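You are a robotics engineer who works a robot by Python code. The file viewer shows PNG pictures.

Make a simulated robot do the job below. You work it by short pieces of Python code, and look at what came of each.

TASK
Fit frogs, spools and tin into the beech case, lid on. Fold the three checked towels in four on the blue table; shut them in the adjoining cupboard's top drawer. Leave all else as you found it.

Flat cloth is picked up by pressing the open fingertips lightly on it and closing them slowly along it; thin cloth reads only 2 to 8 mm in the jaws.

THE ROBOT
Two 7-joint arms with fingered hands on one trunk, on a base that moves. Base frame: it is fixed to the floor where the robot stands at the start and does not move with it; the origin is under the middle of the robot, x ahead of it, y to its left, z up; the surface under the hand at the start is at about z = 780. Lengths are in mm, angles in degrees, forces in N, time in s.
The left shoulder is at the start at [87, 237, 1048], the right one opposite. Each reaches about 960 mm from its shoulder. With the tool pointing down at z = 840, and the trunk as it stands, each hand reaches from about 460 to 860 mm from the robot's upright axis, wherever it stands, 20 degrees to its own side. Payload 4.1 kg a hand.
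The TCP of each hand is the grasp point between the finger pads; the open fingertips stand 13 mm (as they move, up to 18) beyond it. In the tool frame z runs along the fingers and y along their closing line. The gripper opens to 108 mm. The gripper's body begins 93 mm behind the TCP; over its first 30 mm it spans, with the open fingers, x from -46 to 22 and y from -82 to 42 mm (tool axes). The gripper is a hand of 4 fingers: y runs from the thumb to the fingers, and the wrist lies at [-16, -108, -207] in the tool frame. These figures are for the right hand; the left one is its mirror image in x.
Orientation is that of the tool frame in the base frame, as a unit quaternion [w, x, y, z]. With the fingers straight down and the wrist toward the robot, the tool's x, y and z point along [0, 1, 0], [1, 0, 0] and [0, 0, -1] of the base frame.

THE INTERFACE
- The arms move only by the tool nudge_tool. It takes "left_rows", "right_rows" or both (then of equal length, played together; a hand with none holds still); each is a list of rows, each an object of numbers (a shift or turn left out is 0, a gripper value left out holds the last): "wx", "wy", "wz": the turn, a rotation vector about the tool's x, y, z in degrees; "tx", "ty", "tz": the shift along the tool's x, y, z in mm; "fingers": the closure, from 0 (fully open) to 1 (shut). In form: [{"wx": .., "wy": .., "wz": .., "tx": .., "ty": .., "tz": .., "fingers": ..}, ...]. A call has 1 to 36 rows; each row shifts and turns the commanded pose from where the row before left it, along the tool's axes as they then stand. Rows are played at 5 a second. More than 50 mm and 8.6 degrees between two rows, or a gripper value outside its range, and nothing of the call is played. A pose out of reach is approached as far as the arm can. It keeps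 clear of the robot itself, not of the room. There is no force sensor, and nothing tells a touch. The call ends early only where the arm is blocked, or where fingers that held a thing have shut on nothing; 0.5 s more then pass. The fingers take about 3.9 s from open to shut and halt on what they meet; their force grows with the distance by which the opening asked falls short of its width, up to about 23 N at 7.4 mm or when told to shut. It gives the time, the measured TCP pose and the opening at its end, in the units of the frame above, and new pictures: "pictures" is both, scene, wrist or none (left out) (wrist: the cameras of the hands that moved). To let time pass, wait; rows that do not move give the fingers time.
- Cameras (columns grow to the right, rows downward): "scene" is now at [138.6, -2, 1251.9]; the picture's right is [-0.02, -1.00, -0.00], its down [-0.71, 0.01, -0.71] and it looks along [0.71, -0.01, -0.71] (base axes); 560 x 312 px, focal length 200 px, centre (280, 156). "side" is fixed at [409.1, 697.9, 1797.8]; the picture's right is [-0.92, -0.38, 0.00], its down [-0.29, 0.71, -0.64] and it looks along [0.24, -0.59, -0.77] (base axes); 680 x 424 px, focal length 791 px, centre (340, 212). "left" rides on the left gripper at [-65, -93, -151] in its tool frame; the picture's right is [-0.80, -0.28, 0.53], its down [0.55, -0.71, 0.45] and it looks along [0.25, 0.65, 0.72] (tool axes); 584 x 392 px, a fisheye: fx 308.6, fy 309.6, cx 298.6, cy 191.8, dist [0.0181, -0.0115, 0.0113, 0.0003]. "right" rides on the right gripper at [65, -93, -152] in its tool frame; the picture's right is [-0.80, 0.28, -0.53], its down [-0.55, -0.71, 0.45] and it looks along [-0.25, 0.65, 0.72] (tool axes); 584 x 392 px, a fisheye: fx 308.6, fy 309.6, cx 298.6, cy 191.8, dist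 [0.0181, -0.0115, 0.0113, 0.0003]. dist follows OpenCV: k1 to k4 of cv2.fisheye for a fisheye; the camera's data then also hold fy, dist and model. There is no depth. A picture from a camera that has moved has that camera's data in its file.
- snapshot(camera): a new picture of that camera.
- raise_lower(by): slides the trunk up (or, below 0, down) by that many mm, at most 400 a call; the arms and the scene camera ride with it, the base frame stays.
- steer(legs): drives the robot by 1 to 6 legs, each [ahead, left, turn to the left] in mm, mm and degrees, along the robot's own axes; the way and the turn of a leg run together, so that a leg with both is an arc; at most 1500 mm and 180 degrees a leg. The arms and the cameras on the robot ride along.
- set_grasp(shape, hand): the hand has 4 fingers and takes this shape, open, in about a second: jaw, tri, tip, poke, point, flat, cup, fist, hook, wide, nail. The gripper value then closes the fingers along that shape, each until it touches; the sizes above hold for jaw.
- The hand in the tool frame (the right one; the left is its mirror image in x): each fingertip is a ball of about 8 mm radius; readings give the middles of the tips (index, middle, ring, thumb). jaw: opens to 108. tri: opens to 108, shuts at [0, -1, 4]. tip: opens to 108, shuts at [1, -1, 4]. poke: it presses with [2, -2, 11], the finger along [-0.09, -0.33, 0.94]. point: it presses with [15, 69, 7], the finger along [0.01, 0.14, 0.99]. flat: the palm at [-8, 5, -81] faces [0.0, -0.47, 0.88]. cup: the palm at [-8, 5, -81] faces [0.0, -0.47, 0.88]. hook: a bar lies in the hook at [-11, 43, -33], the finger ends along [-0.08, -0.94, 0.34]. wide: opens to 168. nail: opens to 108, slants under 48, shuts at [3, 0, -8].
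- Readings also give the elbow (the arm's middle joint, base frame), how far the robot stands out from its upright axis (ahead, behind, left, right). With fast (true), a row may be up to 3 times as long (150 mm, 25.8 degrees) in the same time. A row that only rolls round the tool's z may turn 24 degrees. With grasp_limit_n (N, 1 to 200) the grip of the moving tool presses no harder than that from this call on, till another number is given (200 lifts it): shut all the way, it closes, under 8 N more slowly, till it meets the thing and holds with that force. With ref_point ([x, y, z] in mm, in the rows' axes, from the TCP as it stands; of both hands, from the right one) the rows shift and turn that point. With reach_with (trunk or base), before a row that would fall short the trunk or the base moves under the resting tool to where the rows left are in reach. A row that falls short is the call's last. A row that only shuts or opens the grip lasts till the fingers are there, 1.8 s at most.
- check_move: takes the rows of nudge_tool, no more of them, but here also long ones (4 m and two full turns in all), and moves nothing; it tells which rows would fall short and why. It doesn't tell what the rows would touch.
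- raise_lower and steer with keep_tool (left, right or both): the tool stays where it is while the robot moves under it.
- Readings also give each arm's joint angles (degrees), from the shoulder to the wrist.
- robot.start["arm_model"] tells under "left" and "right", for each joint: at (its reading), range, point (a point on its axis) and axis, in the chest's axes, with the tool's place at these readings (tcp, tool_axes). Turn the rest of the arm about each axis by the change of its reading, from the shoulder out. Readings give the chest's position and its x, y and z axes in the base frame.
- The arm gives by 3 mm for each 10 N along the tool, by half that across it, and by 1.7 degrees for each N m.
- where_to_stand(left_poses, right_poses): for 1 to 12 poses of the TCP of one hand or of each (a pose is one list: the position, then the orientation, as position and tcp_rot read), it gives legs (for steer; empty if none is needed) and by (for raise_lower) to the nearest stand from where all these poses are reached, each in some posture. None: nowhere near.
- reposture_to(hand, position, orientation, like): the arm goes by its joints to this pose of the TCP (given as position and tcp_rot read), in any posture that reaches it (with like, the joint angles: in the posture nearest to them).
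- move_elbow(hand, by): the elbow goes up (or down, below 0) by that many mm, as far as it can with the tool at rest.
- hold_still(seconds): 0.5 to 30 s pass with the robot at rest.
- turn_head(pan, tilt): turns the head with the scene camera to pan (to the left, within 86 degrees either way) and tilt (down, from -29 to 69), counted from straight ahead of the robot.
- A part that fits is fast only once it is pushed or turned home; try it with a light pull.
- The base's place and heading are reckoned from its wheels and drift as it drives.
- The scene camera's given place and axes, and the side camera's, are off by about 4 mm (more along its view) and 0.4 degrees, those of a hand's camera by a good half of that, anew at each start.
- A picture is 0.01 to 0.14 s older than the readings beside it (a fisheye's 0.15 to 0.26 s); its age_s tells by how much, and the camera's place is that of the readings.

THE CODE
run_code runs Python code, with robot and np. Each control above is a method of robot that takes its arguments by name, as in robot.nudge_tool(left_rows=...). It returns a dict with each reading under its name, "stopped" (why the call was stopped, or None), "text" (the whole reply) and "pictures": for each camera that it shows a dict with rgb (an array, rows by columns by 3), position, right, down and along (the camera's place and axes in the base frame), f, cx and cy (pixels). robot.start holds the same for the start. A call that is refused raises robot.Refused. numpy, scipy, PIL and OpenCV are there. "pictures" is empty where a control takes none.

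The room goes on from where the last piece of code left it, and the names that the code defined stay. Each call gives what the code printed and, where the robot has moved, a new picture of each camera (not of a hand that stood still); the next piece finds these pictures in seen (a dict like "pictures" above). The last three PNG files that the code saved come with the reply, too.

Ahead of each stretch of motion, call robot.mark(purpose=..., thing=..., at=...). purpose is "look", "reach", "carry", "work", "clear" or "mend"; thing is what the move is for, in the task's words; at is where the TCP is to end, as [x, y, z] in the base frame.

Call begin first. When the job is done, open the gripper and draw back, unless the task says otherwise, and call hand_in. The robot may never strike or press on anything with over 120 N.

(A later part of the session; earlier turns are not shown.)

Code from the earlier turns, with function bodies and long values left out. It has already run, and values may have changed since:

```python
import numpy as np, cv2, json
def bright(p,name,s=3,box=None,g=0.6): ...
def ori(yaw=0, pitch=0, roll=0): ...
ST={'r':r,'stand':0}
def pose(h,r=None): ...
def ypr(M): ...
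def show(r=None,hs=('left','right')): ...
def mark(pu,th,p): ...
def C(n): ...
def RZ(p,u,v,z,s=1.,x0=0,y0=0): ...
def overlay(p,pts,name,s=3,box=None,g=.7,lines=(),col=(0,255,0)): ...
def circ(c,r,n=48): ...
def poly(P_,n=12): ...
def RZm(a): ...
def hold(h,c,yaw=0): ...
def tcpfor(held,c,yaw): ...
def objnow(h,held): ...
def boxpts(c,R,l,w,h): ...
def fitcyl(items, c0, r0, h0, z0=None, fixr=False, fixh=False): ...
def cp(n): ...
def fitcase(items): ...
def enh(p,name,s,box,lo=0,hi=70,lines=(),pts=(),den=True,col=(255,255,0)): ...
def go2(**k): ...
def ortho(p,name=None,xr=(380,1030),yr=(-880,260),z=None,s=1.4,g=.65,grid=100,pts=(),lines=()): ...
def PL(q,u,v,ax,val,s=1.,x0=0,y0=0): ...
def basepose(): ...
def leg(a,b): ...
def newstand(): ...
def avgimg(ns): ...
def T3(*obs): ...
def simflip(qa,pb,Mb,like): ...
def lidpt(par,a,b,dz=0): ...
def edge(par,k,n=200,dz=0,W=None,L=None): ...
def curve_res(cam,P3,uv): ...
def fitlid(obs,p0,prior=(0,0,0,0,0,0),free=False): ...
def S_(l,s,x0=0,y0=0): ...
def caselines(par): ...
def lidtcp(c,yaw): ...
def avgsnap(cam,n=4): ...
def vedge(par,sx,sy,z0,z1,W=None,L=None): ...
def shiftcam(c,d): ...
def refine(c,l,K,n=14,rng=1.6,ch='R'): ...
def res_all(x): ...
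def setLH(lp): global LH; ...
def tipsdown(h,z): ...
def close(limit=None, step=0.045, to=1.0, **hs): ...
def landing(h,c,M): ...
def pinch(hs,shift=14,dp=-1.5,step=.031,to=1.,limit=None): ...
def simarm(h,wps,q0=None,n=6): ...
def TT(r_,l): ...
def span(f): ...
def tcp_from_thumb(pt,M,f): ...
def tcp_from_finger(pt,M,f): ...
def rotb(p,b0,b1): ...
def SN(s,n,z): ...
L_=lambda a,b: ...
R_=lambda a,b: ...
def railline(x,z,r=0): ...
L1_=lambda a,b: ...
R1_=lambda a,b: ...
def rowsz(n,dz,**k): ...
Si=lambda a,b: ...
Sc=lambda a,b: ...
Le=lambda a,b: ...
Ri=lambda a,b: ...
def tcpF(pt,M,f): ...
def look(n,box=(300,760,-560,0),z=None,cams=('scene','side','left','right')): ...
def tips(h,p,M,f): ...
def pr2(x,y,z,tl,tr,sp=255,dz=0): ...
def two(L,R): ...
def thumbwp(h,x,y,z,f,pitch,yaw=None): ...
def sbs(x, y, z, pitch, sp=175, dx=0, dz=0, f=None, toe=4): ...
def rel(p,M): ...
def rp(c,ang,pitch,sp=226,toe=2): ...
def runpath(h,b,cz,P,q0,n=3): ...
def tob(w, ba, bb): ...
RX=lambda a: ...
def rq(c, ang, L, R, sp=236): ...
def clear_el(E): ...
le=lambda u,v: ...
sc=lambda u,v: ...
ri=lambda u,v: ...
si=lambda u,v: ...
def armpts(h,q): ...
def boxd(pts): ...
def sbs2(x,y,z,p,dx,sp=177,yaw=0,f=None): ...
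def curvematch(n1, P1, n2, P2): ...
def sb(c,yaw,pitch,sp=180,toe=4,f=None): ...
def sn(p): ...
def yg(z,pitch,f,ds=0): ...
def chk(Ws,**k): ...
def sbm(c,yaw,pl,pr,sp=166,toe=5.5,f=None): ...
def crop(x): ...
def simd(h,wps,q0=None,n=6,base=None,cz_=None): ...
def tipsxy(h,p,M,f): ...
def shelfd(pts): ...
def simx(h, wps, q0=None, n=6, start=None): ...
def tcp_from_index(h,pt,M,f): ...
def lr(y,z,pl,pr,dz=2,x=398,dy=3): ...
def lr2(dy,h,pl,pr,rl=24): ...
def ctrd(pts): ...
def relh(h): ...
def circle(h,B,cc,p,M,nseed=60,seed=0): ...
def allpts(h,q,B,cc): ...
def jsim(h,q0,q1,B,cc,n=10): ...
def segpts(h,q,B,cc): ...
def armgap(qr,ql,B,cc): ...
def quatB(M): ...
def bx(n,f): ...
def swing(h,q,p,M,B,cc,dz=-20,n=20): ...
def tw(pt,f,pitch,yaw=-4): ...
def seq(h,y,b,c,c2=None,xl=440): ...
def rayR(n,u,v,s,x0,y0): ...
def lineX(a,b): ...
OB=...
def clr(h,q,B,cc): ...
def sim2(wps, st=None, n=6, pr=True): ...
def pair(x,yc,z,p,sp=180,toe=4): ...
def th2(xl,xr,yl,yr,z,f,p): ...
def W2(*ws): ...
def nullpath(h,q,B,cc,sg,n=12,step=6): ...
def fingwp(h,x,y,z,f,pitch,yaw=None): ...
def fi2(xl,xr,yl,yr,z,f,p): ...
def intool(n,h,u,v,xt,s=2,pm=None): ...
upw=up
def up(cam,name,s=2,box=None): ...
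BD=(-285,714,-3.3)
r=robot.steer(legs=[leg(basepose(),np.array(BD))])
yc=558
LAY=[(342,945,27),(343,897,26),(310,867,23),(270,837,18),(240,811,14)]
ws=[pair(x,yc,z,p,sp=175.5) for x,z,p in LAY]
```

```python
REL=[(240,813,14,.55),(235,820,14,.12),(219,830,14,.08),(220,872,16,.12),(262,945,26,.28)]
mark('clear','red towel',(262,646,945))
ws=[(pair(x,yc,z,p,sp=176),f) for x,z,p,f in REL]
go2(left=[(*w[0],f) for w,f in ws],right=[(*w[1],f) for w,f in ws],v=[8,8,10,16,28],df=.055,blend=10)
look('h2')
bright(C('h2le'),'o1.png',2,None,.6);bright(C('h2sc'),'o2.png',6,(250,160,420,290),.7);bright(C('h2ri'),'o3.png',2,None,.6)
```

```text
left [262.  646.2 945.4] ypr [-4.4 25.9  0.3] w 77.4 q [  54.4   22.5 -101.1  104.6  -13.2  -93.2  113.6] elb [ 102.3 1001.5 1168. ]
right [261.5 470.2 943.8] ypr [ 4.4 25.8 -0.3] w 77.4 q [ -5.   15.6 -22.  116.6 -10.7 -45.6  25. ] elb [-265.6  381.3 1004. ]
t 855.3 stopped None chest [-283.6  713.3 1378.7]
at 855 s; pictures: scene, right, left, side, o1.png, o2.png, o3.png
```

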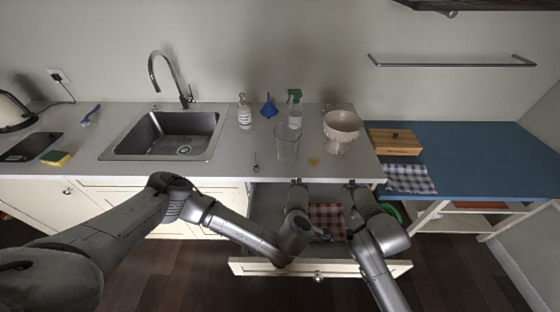

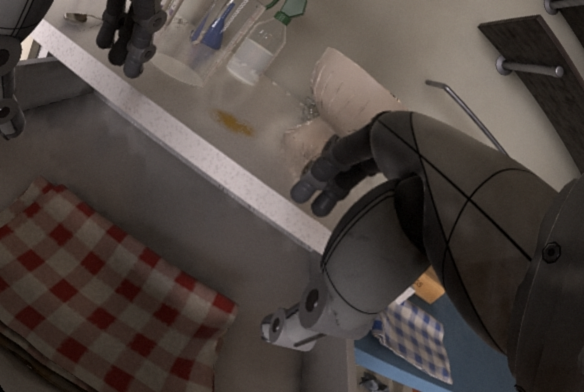

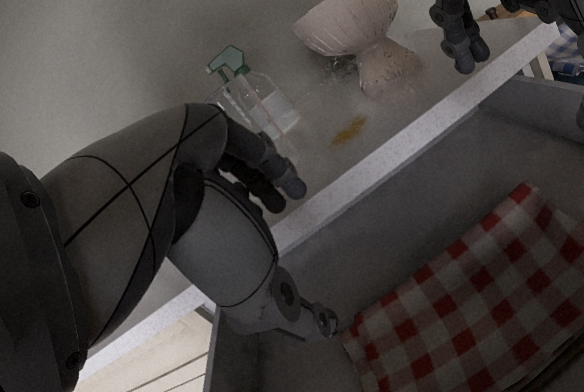

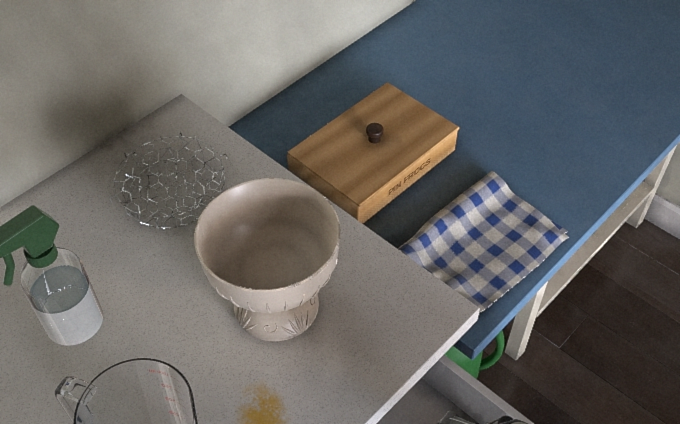

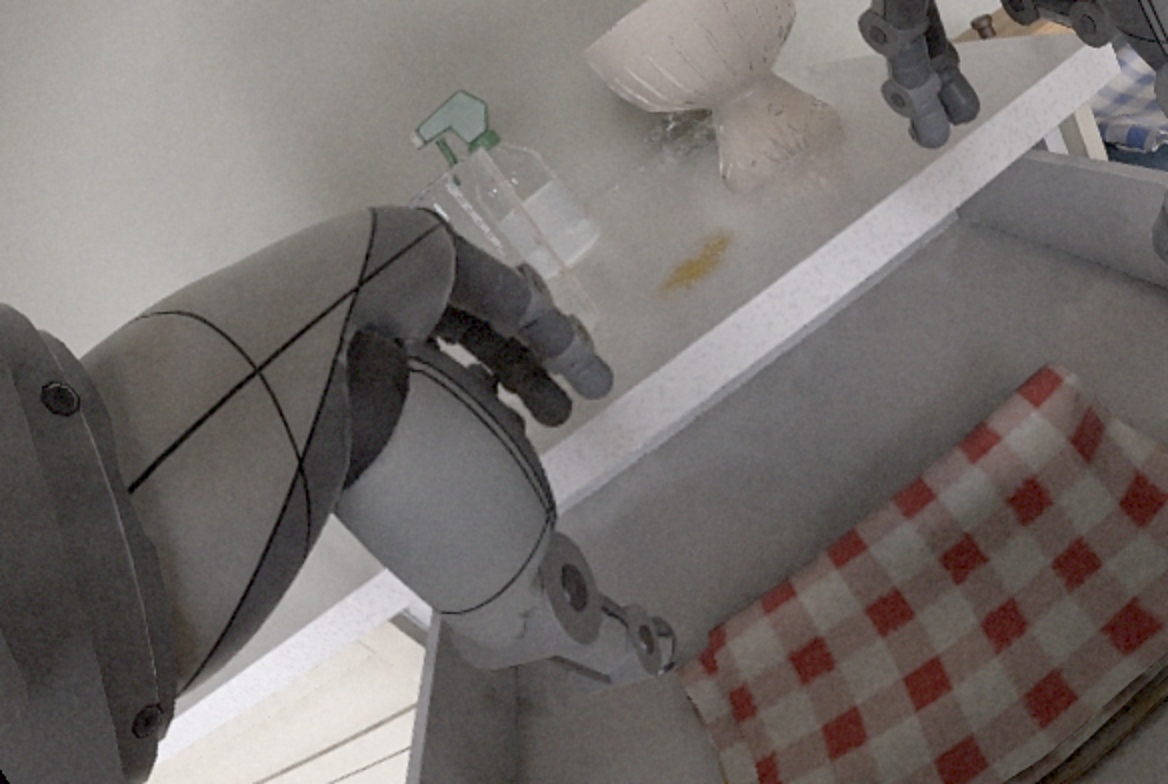

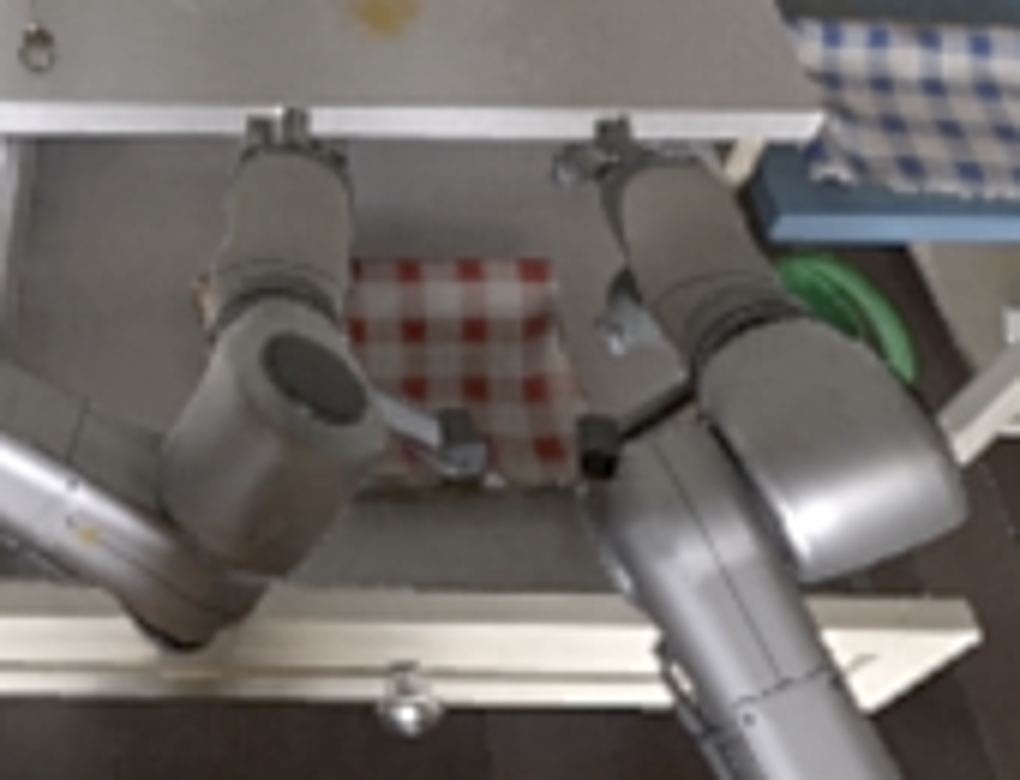

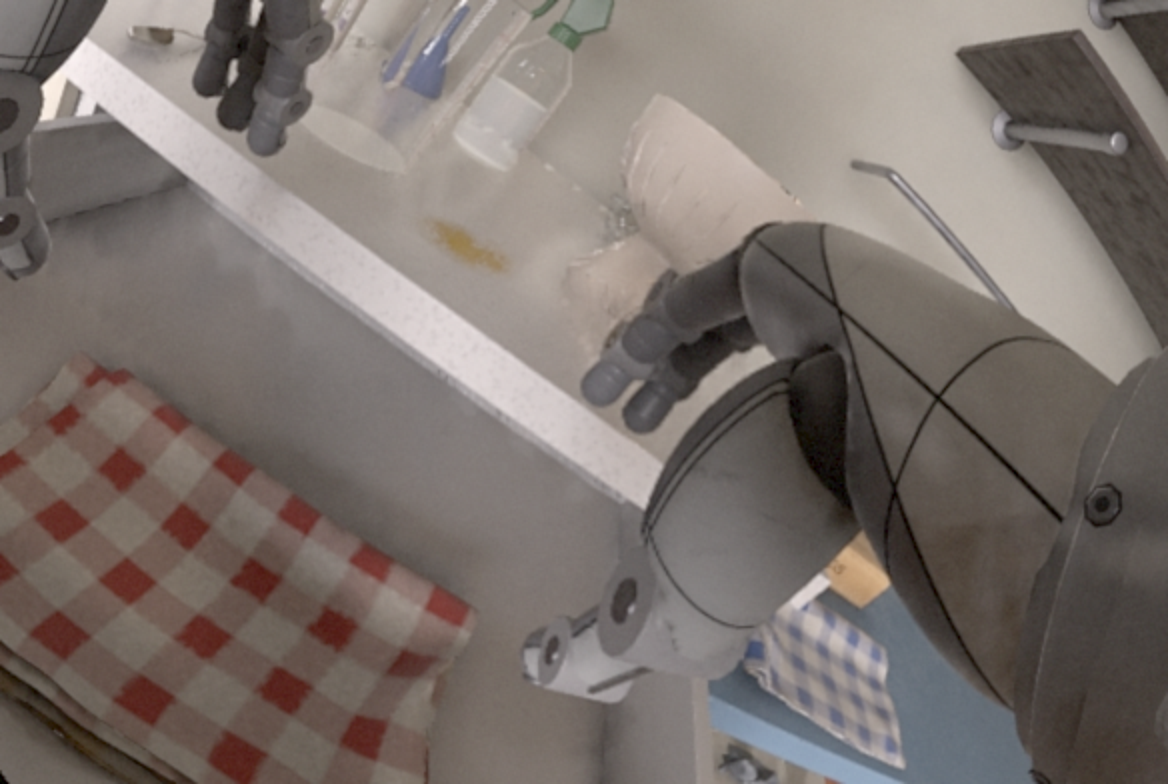

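```python
B3=(-235,232,-3.3)
w=th2(494,490,168,-7,791.5,.3,33)
def shw(w,d): return ((w[0][0]+d,w[0][1]),(w[1][0]+d,w[1][1]))
s=sim2([(B3,None,None,None),(None,None,*upw(w,150)),(None,1239,*upw(w,10)),(None,None,*upw(w,0)),((-260,-30,-3.3),None,None,None)],n=10)
s=sim2(W2(th2(417,413,-94,-269,791.5,.3,35),th2(325,325,-94,-269,755,.03,62),th2(405,405,-94,-269,722,.3,72),th2(389,389,-94,-269,783,.62,63)),st=s)
```

```text
[-235.  232.   -3.] 1379 gap 18
   l [321 164 959] q[  54   22 -101  105  -13  -93  114] e0 el[ 180  517 1172] sw413 (142, 'front', 21)
   r [320 -12 958] q[ -5  16 -22 117 -11 -46  25] e0 el[-189 -102 1006] sw368 (140, 'front', 13)
[-235.  232.   -3.] 1379 gap 18
   l [531 168 969] q[ 63  20 -98  71 -10 -63 118] e0 el[ 210  484 1217] sw523 (104, 'ctr', 21)
   r [527  -7 969] q[ 21  10 -16  82  -8 -31  26] e0 el[  -7  -70 1038] sw494 (211, 'table', 21)
[-235.  232.   -3.] 1239 gap 18
   l [531 168 829] q[ 63  20 -98  71 -10 -63 118] e0 el[ 210  484 1077] sw523 (21, 'ctr', 18)
   r [527  -7 829] q[ 21  10 -16  82  -8 -31  26] e0 el[ -8 -70 898] sw494 (72, 'table', 21)
[-235.  232.   -3.] 1239 gap 18
   l [531 168 819] q[ 62  19 -98  69 -11 -62 119] e0 el[ 207  480 1071] sw527 (19, 'ctr', 18)
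   r [527  -7 819] q[ 21  10 -16  80  -9 -30  26] e0 el[ -9 -67 897] sw499 (62, 'table', 21)
[-260.  -30.   -3.] 1239 gap 18
   l [506 -94 819] q[ 62  19 -98  69 -11 -62 119] e0 el[ 182  218 1071] sw527 (44, 'ctr', 18)
   r [ 502 -269  819] q[ 21  10 -16  80  -9 -30  26] e0 el[ -34 -329  897] sw499 (62, 'table', 21)
[-260.  -30.   -3.] 1239 gap 18
   l [453 -94 820] q[ 60  21 -99  80 -15 -72 119] e0 el[ 174  237 1060] sw496 (61, 'table', 21)
   r [ 449 -269  820] q[ 13  10 -16  90 -12 -30  26] e0 el[ -88 -331  877] sw464 (61, 'table', 21)
[-260.  -30.   -3.] 1239 gap 20
   l [351 -94 809] q[  50   15 -110   74  -44  -97  130] e0 el[127 219 992] sw495 (73, 'front', 6)
   r [ 351 -269  809] q[ -6  -4  -5  90 -20  15  15] e0 el[-208 -241  857] sw461 (79, 'table', 21)
[-260.  -30.   -3.] 1239 gap 19
   l [416 -94 766] q[  47    4 -114   40  -46  -90  148] e0 el[ 96 154 964] sw574 (49, 'table', 22)
   r [ 416 -269  766] q[  9  -5   1  61 -11  40   5] e0 el[-113 -242  867] sw547 (49, 'table', 22)
[-260.  -30.   -3.] 1239 gap 20
   l [400 -94 810] q[  52   14 -109   67  -42  -91  135] e0 el[ 136  208 1002] sw518 (55, 'table', 22)
   r [ 400 -269  810] q[  1  -5  -3  82 -17  16  13] e0 el[-159 -242  859] sw487 (55, 'table', 22)
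at 855 s; pictures: none, as the robot has not moved
```

```python
mark('reach','blue towel',(531,170,835))
r=robot.steer(legs=[leg(basepose(),np.array(B3))]);ST['r']=r;newstand(); show(); print(basepose())
look('i0')
ortho(C('i0sc'),'o1.png',xr=(350,750),yr=(-150,330),z=785,s=2,grid=50)
bright(C('i0le'),'o2.png',2,None,.7);bright(C('i0ri'),'o3.png',2,None,.7)
```

```text
left [315.8 159.3 945.3] ypr [-4.7 25.9  0.4] w 77.4 q [  54.4   22.5 -101.1  104.6  -13.2  -93.1  113.6] elb [ 157.3  515.1 1168. ]
right [315.4 -16.8 943.7] ypr [ 4.2 25.6 -0.3] w 77.4 q [ -4.9  15.6 -22.  116.6 -10.6 -45.6  25. ] elb [-212.2 -103.5 1004. ]
t 858.7 stopped None chest [-229.5  227.5 1378.7]
[-234.5  227.8   -3.4]
at 859 s; pictures: scene, right, left, side, o1.png, o2.png, o3.png
```

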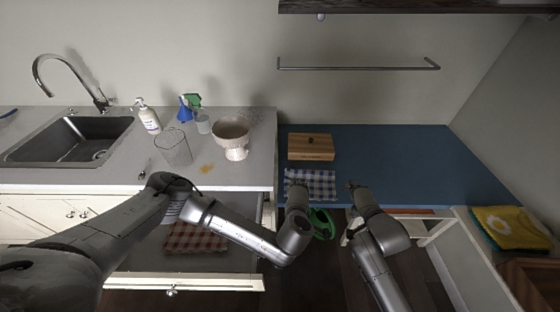

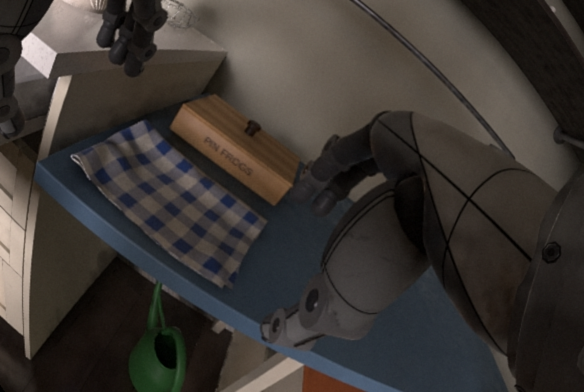

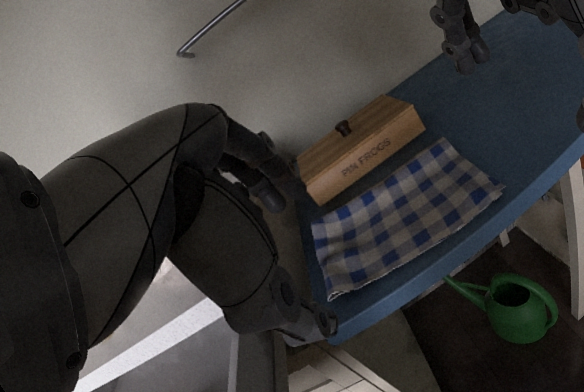

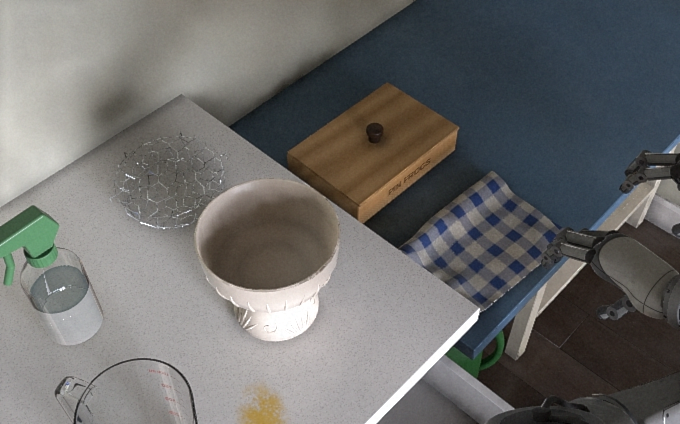

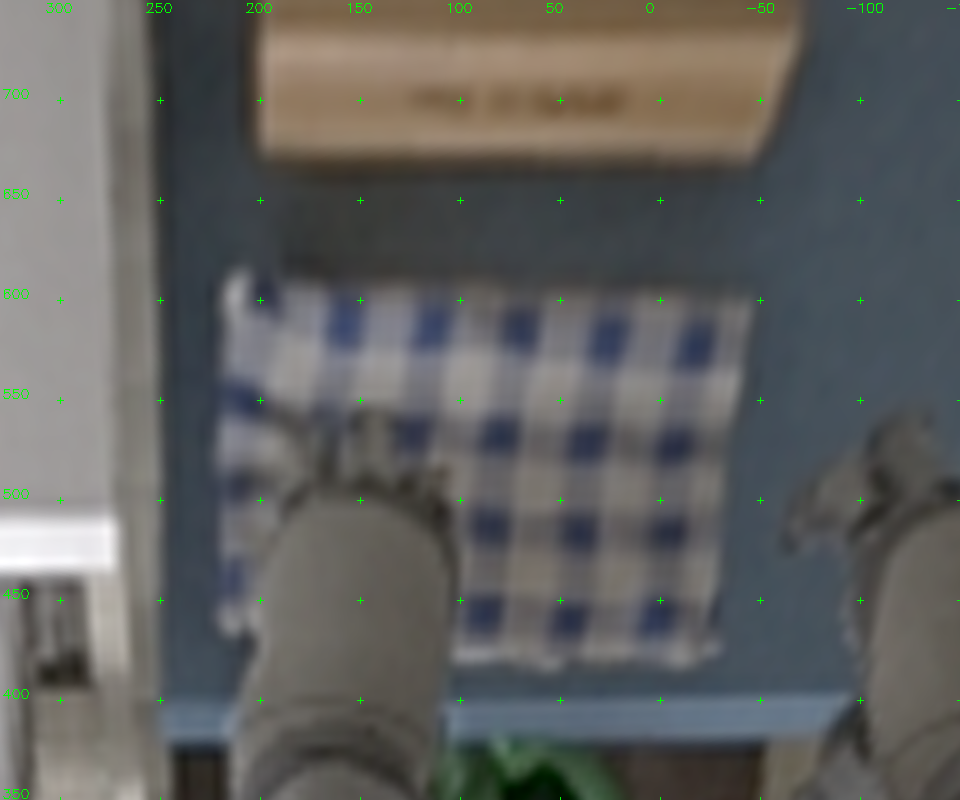

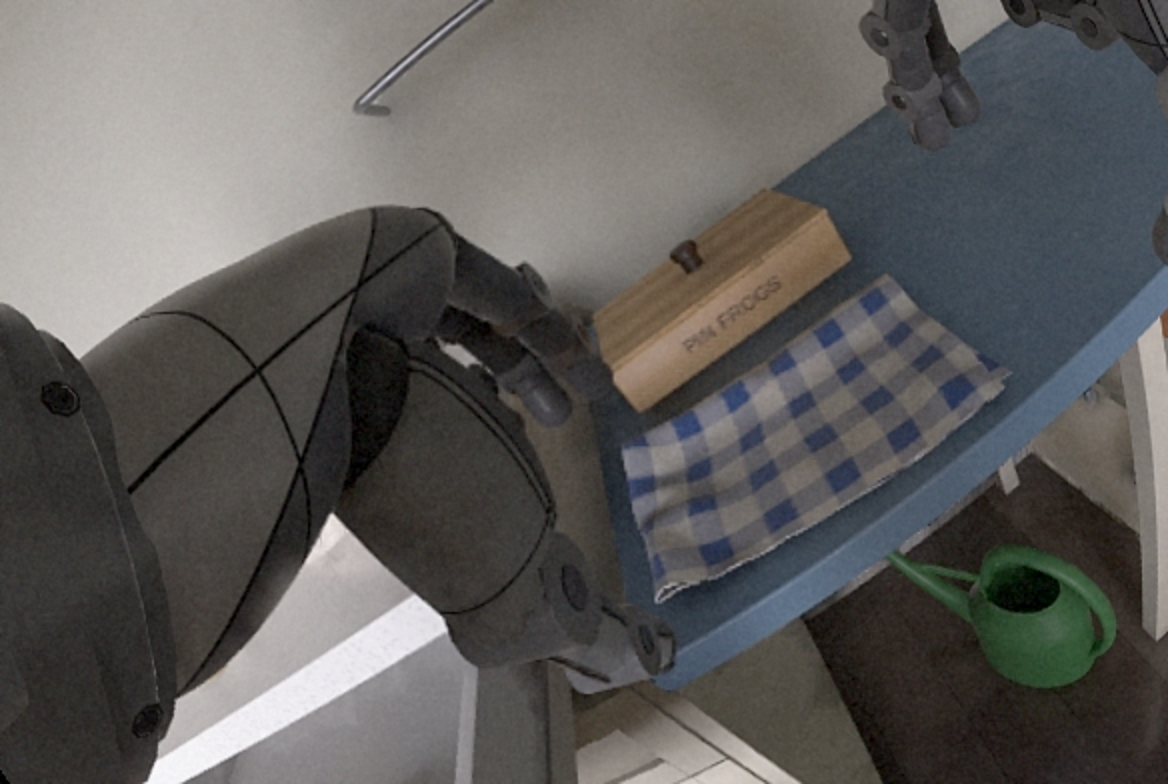

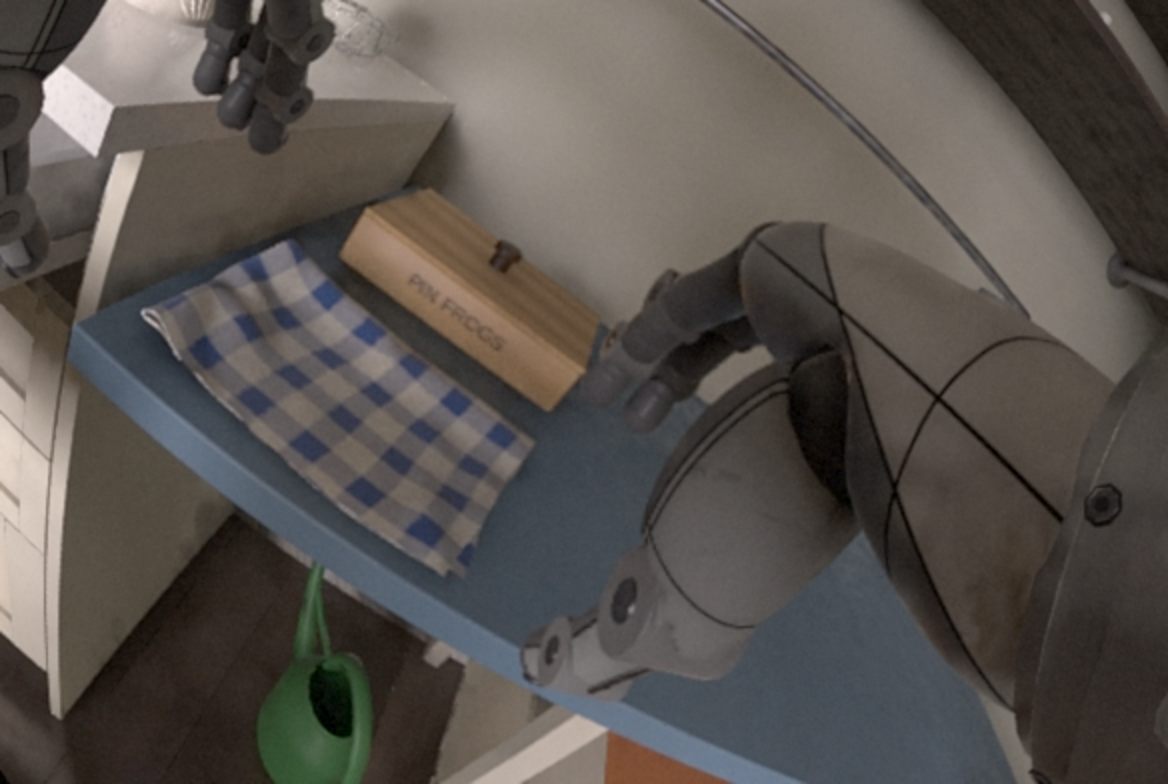

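```python
OB['ctr']=[393,1020,266,2000,883,911]
Mp=ori(0,1,0); fp=.45
print(tips('left',np.array([528,45,795.]),Mp,fp))
Rw=thumbwp('right',300,-20,900,.1,55)
s=sim2([(None,None,(np.array([528,45,948.]),Mp),Rw[:2]),(None,1239,(np.array([528,45,808.]),Mp),(Rw[0]-[0,0,140],Rw[1])),(None,None,(np.array([528,45,795.]),Mp),None),((-260,-32,-3.4),None,None,None),(None,None,(np.array([453,-215,795.]),Mp),None),(None,None,(np.array([440,-150,850.]),ori(-2,15,0)),None),(None,None,*[w[:2] for w in th2(345,320,-88,-258,812,.1,52)])],n=8)
```

```text
[[565.7  36.  791.7]
 [565.7  55.  791.7]
 [565.6  73.  795.7]
 [490.4  48.4 791.8]]
[-234.  228.   -3.] 1379 gap 95
   l [528  45 948] q[ 72  -6 -87  35  41 -54  80] e0 el[ 184  296 1242] sw605 (156, 'ctr', 22)
   r [330 -20 948] q[-13   0 -10 100 -19   4  18] e0 el[-232   -7  999] sw424 (227, 'table', 21)
[-234.  228.   -3.] 1239 gap 95
   l [528  45 808] q[ 72  -6 -87  34  41 -54  80] e0 el[ 184  296 1103] sw605 (95, 'table', 22)
   r [330 -20 808] q[-13   0 -10 100 -19   4  18] e0 el[-232   -7  859] sw425 (142, 'table', 22)
[-234.  228.   -3.] 1239 gap 90
   l [528  45 795] q[ 71  -9 -88  29  42 -51  79] e0 el[ 174  282 1096] sw608 (82, 'table', 22)
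   r [330 -20 808] q[-13   0 -10 100 -19   4  18] e0 el[-232   -7  859] sw425 (142, 'table', 22)
[-260.  -32.   -3.] 1239 gap 90
   l [ 502 -215  795] q[ 71  -9 -88  29  42 -51  79] e0 el[ 148   23 1096] sw608 (82, 'table', 22)
   r [ 304 -280  808] q[-13   0 -10 100 -19   4  18] e0 el[-258 -267  859] sw425 (144, 'table', 22)
[-260.  -32.   -3.] 1239 gap 46
   l [ 453 -215  795] q[ 68   1 -87  54  33 -63  90] e0 el[ 171   84 1087] sw580 (82, 'table', 22)
   r [ 304 -280  808] q[-13   0 -10 100 -19   4  18] e0 el[-258 -267  859] sw425 (163, 'table', 22)
[-260.  -32.   -3.] 1239 gap 55
   l [ 440 -150  850] q[ 65  17 -89  82  13 -74 102] e0 el[ 192  192 1091] sw507 (88, 'table', 21)
   r [ 304 -280  808] q[-13   0 -10 100 -19   4  18] e0 el[-258 -267  859] sw425 (163, 'table', 22)
[-260.  -32.   -3.] 1239 gap 20
   l [377 -88 858] q[  56   22 -104   89  -34  -92  122] e0 el[ 159  249 1037] sw454 (105, 'front', 7)
   r [ 352 -258  858] q[ -5   1 -13 104 -20 -11  20] e0 el[-208 -274  855] sw409 (157, 'table', 21)
at 859 s; pictures: none, as the robot has not moved
```

```python
Rw=thumbwp('right',300,-22,926,.1,55)
mark('reach','blue towel',(528,45,795))
go2(left=[((528,45,974),Mp,fp)],right=[Rw],v=38)
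r=robot.raise_lower(by=-160); ST['r']=r; show()
go2(left=[((528,45,794.5),Mp,fp)],v=8)
r=robot.hold_still(seconds=.5); ST['r']=r
p,M=pose('left'); print(p,(p+np.array(r['left_fingertips'])@M.T).round(1))
look('i1')
bright(C('i1le'),'o2.png',2,None,.7);bright(C('i1ri'),'o3.png',2,None,.7)
```

```text
left [529.1  47.9 975.1] ypr [0.4 0.6 0.1] w 58.9 q [ 76.3  -0.1 -88.9  46.1  43.1 -59.   85. ] elb [ 186.9  326.6 1270. ]
right [330.1 -22.1 974.7] ypr [ 4.3 55.1 -0.3] w 96.6 q [-12.3   2.1 -11.  105.6 -21.5  -0.5  21.3] elb [-253.2  -16.3  996. ]
t 861.4 stopped None chest [-228.9  227.7 1378.8]
left [528.   47.4 815.9] ypr [0.4 1.1 0.1] w 58.9 q [ 76.7  -0.5 -89.5  45.1  43.6 -58.4  84.8] elb [ 186.   323.1 1112. ]
right [329.3 -22.2 815.3] ypr [ 4.3 55.1 -0.3] w 96.6 q [-11.9   2.1 -10.9 105.4 -21.3  -0.6  21.1] elb [-251.   -16.5  836. ]
t 863.9 stopped None chest [-232.5  228.1 1219. ]
left [527.   42.4 796.6] ypr [-0.3  0.5 -0.1] w 58.6 q [  85.2   -3.7 -116.    42.6   65.9  -45.9   92.9] elb [ 184.8  294.9 1149. ]
t 866.0 stopped None chest [-232.7  228.1 1220.9]
[526.9  42.7 796.3] [[564.2  32.6 792.6]
 [564.6  52.2 792. ]
 [564.4  70.5 796.6]
 [489.7  46.6 793.1]]
at 866 s; pictures: scene, right, left, side, o2.png, o3.png
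```

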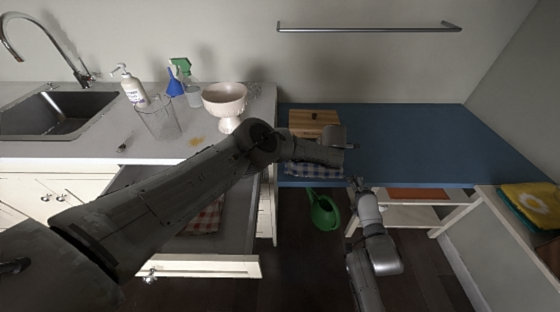

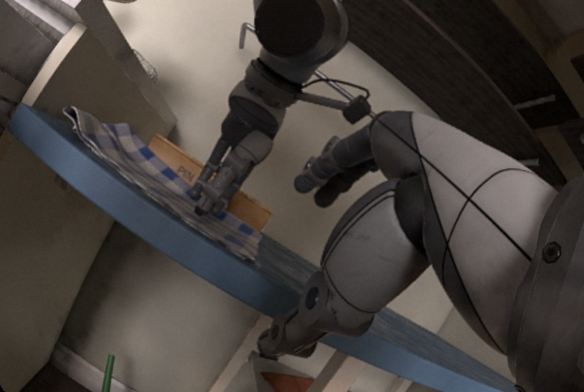

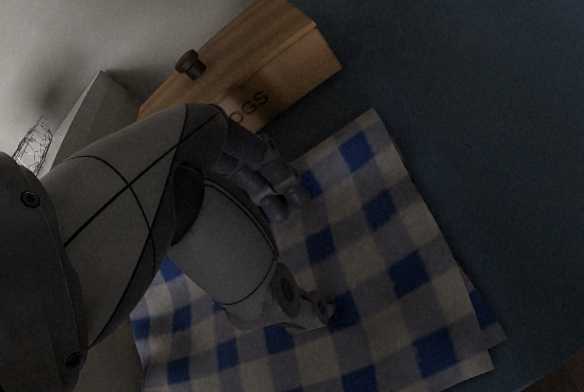

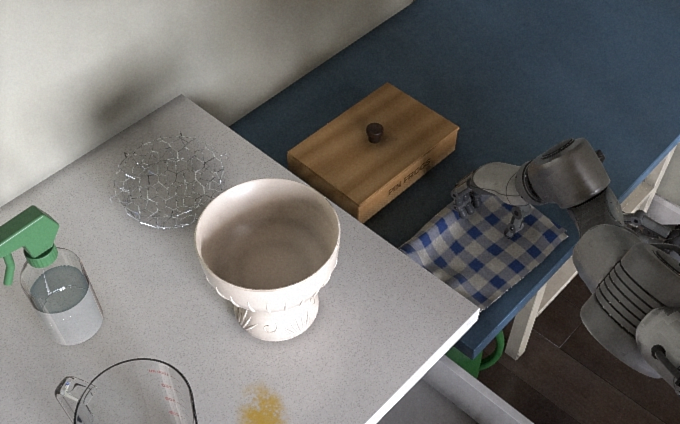

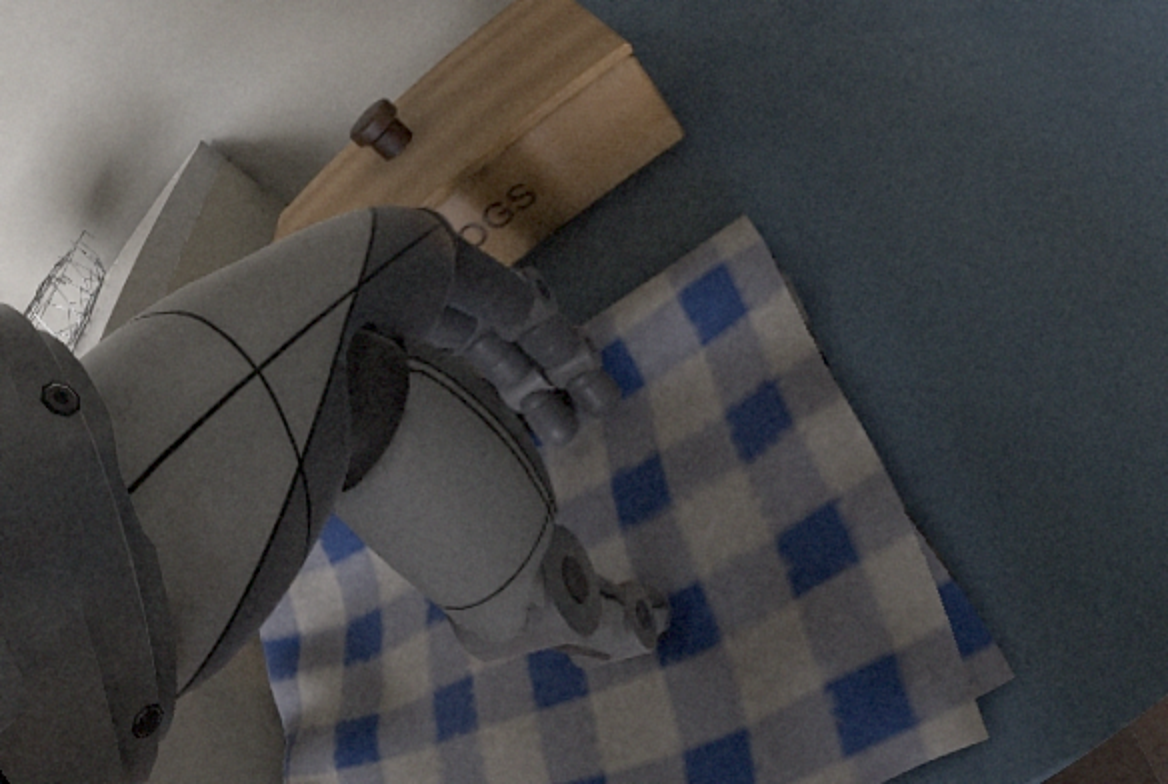

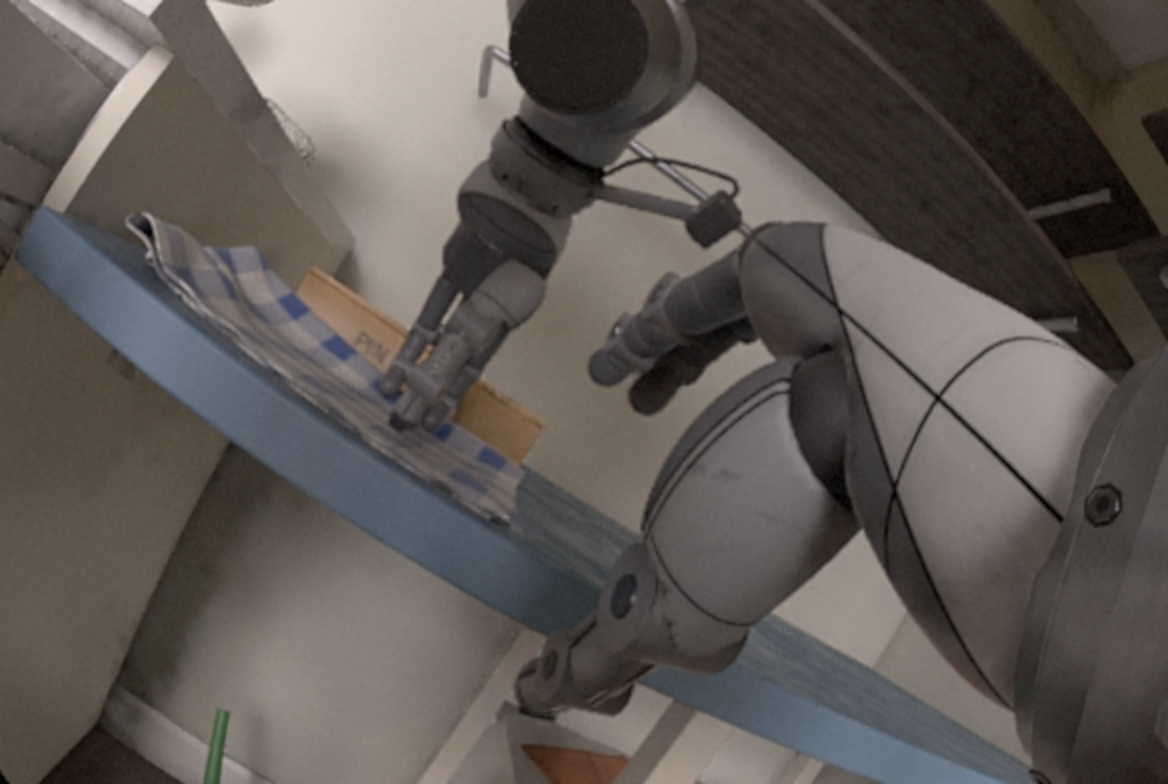

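```python
mark('carry','blue towel',(502,-217,795))
b=basepose()
r=robot.steer(legs=[leg(b,b+np.array([-11,-125,0]))]);ST['r']=r;newstand(); show(); print(basepose())
look('i2')
bright(C('i2le'),'o2.png',2,None,.7)
ortho(C('i2si'),'o1.png',xr=(350,700),yr=(-250,200),z=788,s=2,grid=50)
```

```text
left [516.1 -82.2 795.8] ypr [-0.3  0.4  0.2] w 59.2 q [  85.1   -3.7 -115.9   42.5   65.9  -46.    92.8] elb [ 173.6  170.2 1148. ]
right [ 318.8 -147.2  815.1] ypr [ 4.3 55.1 -0.3] w 96.6 q [-11.8   2.  -10.8 105.  -21.2  -0.3  21. ] elb [-261.3 -140.9  838. ]
t 871.6 stopped None chest [-243.3  102.7 1220.9]
[-248.3  103.    -3.2]
at 872 s; pictures: scene, right, left, side, o2.png, o1.png
```

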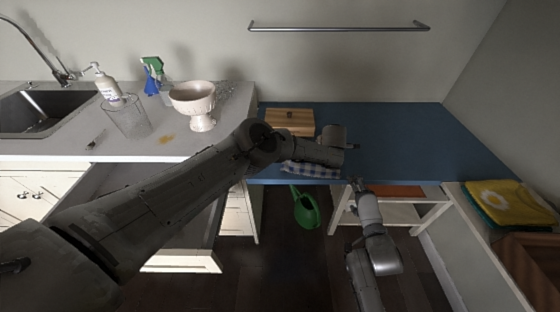

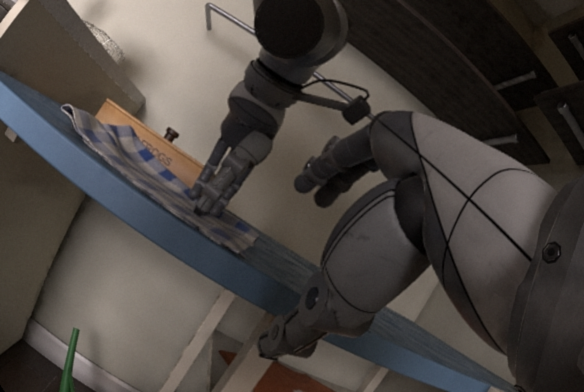

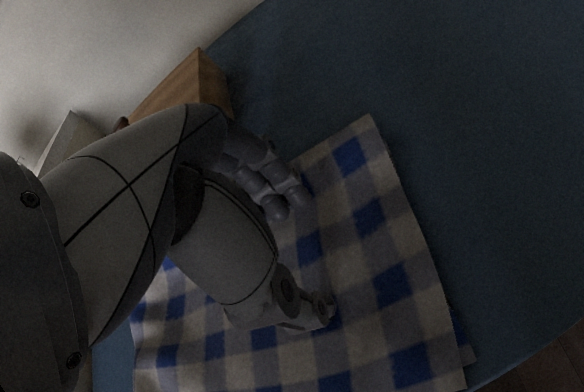

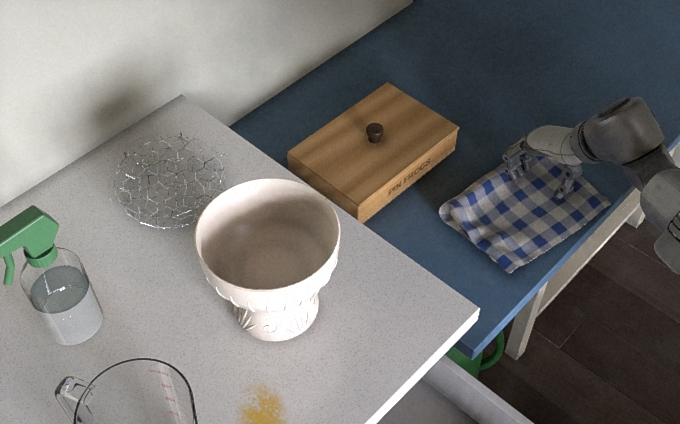

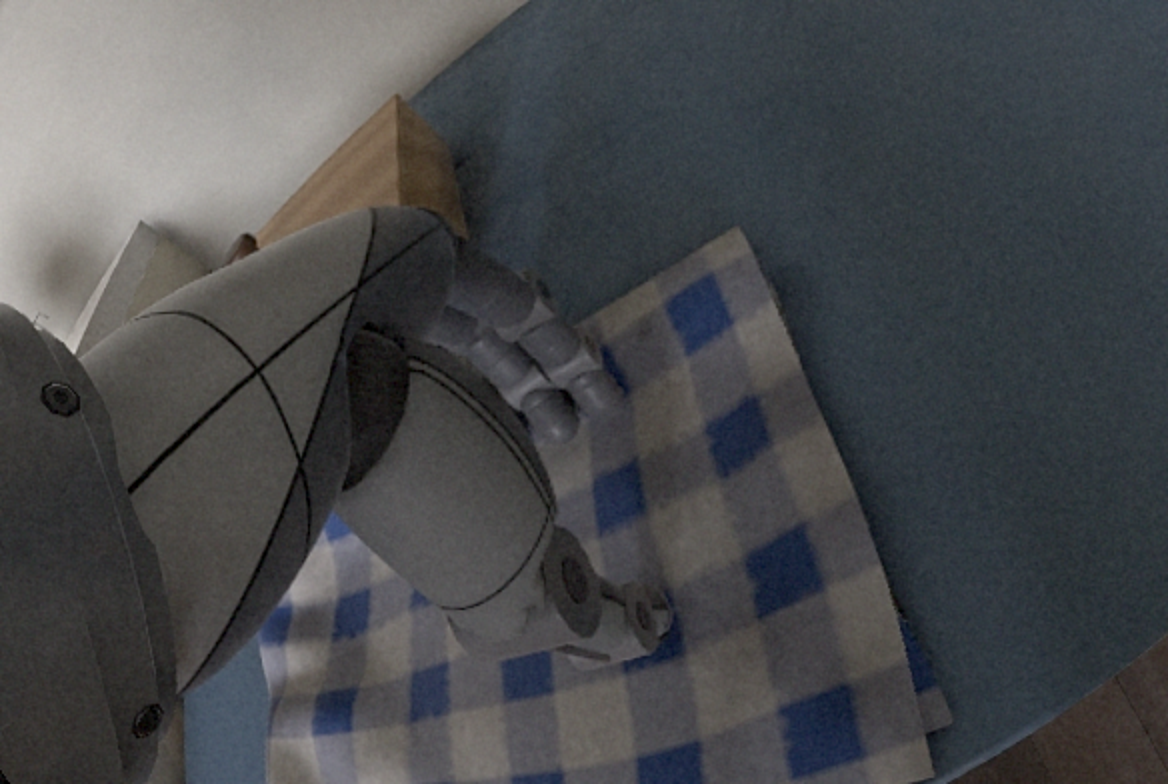

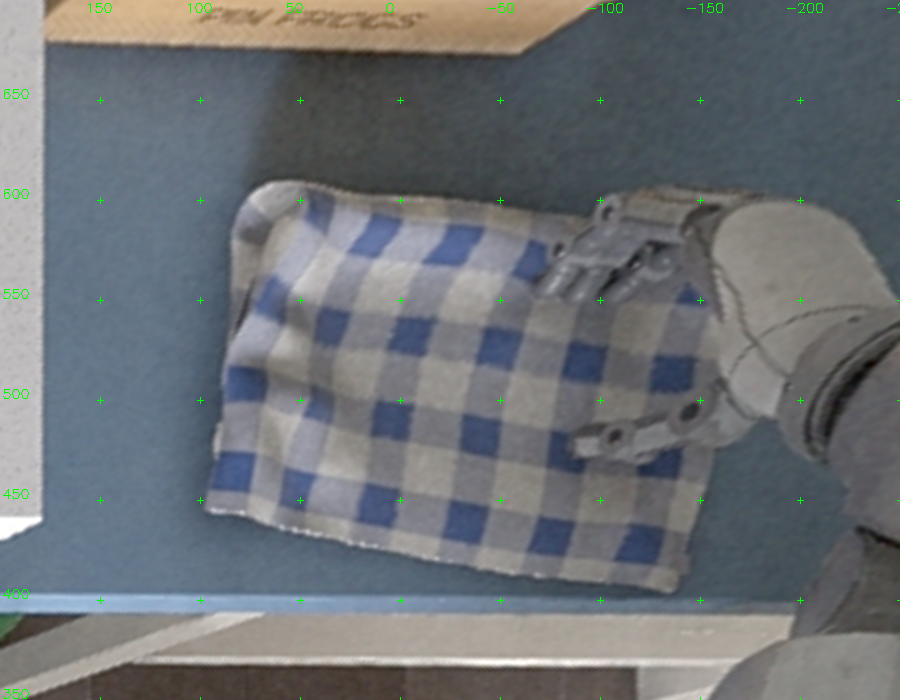

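```python
b=basepose()
r=robot.steer(legs=[leg(b,b+np.array([-8,-135,0]))]);ST['r']=r;newstand(); show(); print(basepose())
look('i3')
ortho(C('i3si'),'o1.png',xr=(350,700),yr=(-380,70),z=788,s=2,grid=50)
bright(C('i3le'),'o2.png',2,None,.7);bright(C('i3ri'),'o3.png',2,None,.7)
```

```text
left [ 507.5 -216.4  796.2] ypr [-0.8  0.8 -0.3] w 59.8 q [  81.2   -2.  -105.9   43.4   56.   -49.8   90.5] elb [ 168.2   49.8 1131. ]
right [ 311.7 -281.6  815.9] ypr [ 4.3 55.1 -0.3] w 96.6 q [-11.8   2.  -10.9 105.1 -21.2  -0.5  21.1] elb [-268.7 -276.   838. ]
t 876.2 stopped None chest [-250.7  -31.7 1220.7]
[-255.7  -31.4   -3.2]
at 876 s; pictures: scene, right, left, side, o1.png, o2.png, o3.png
```

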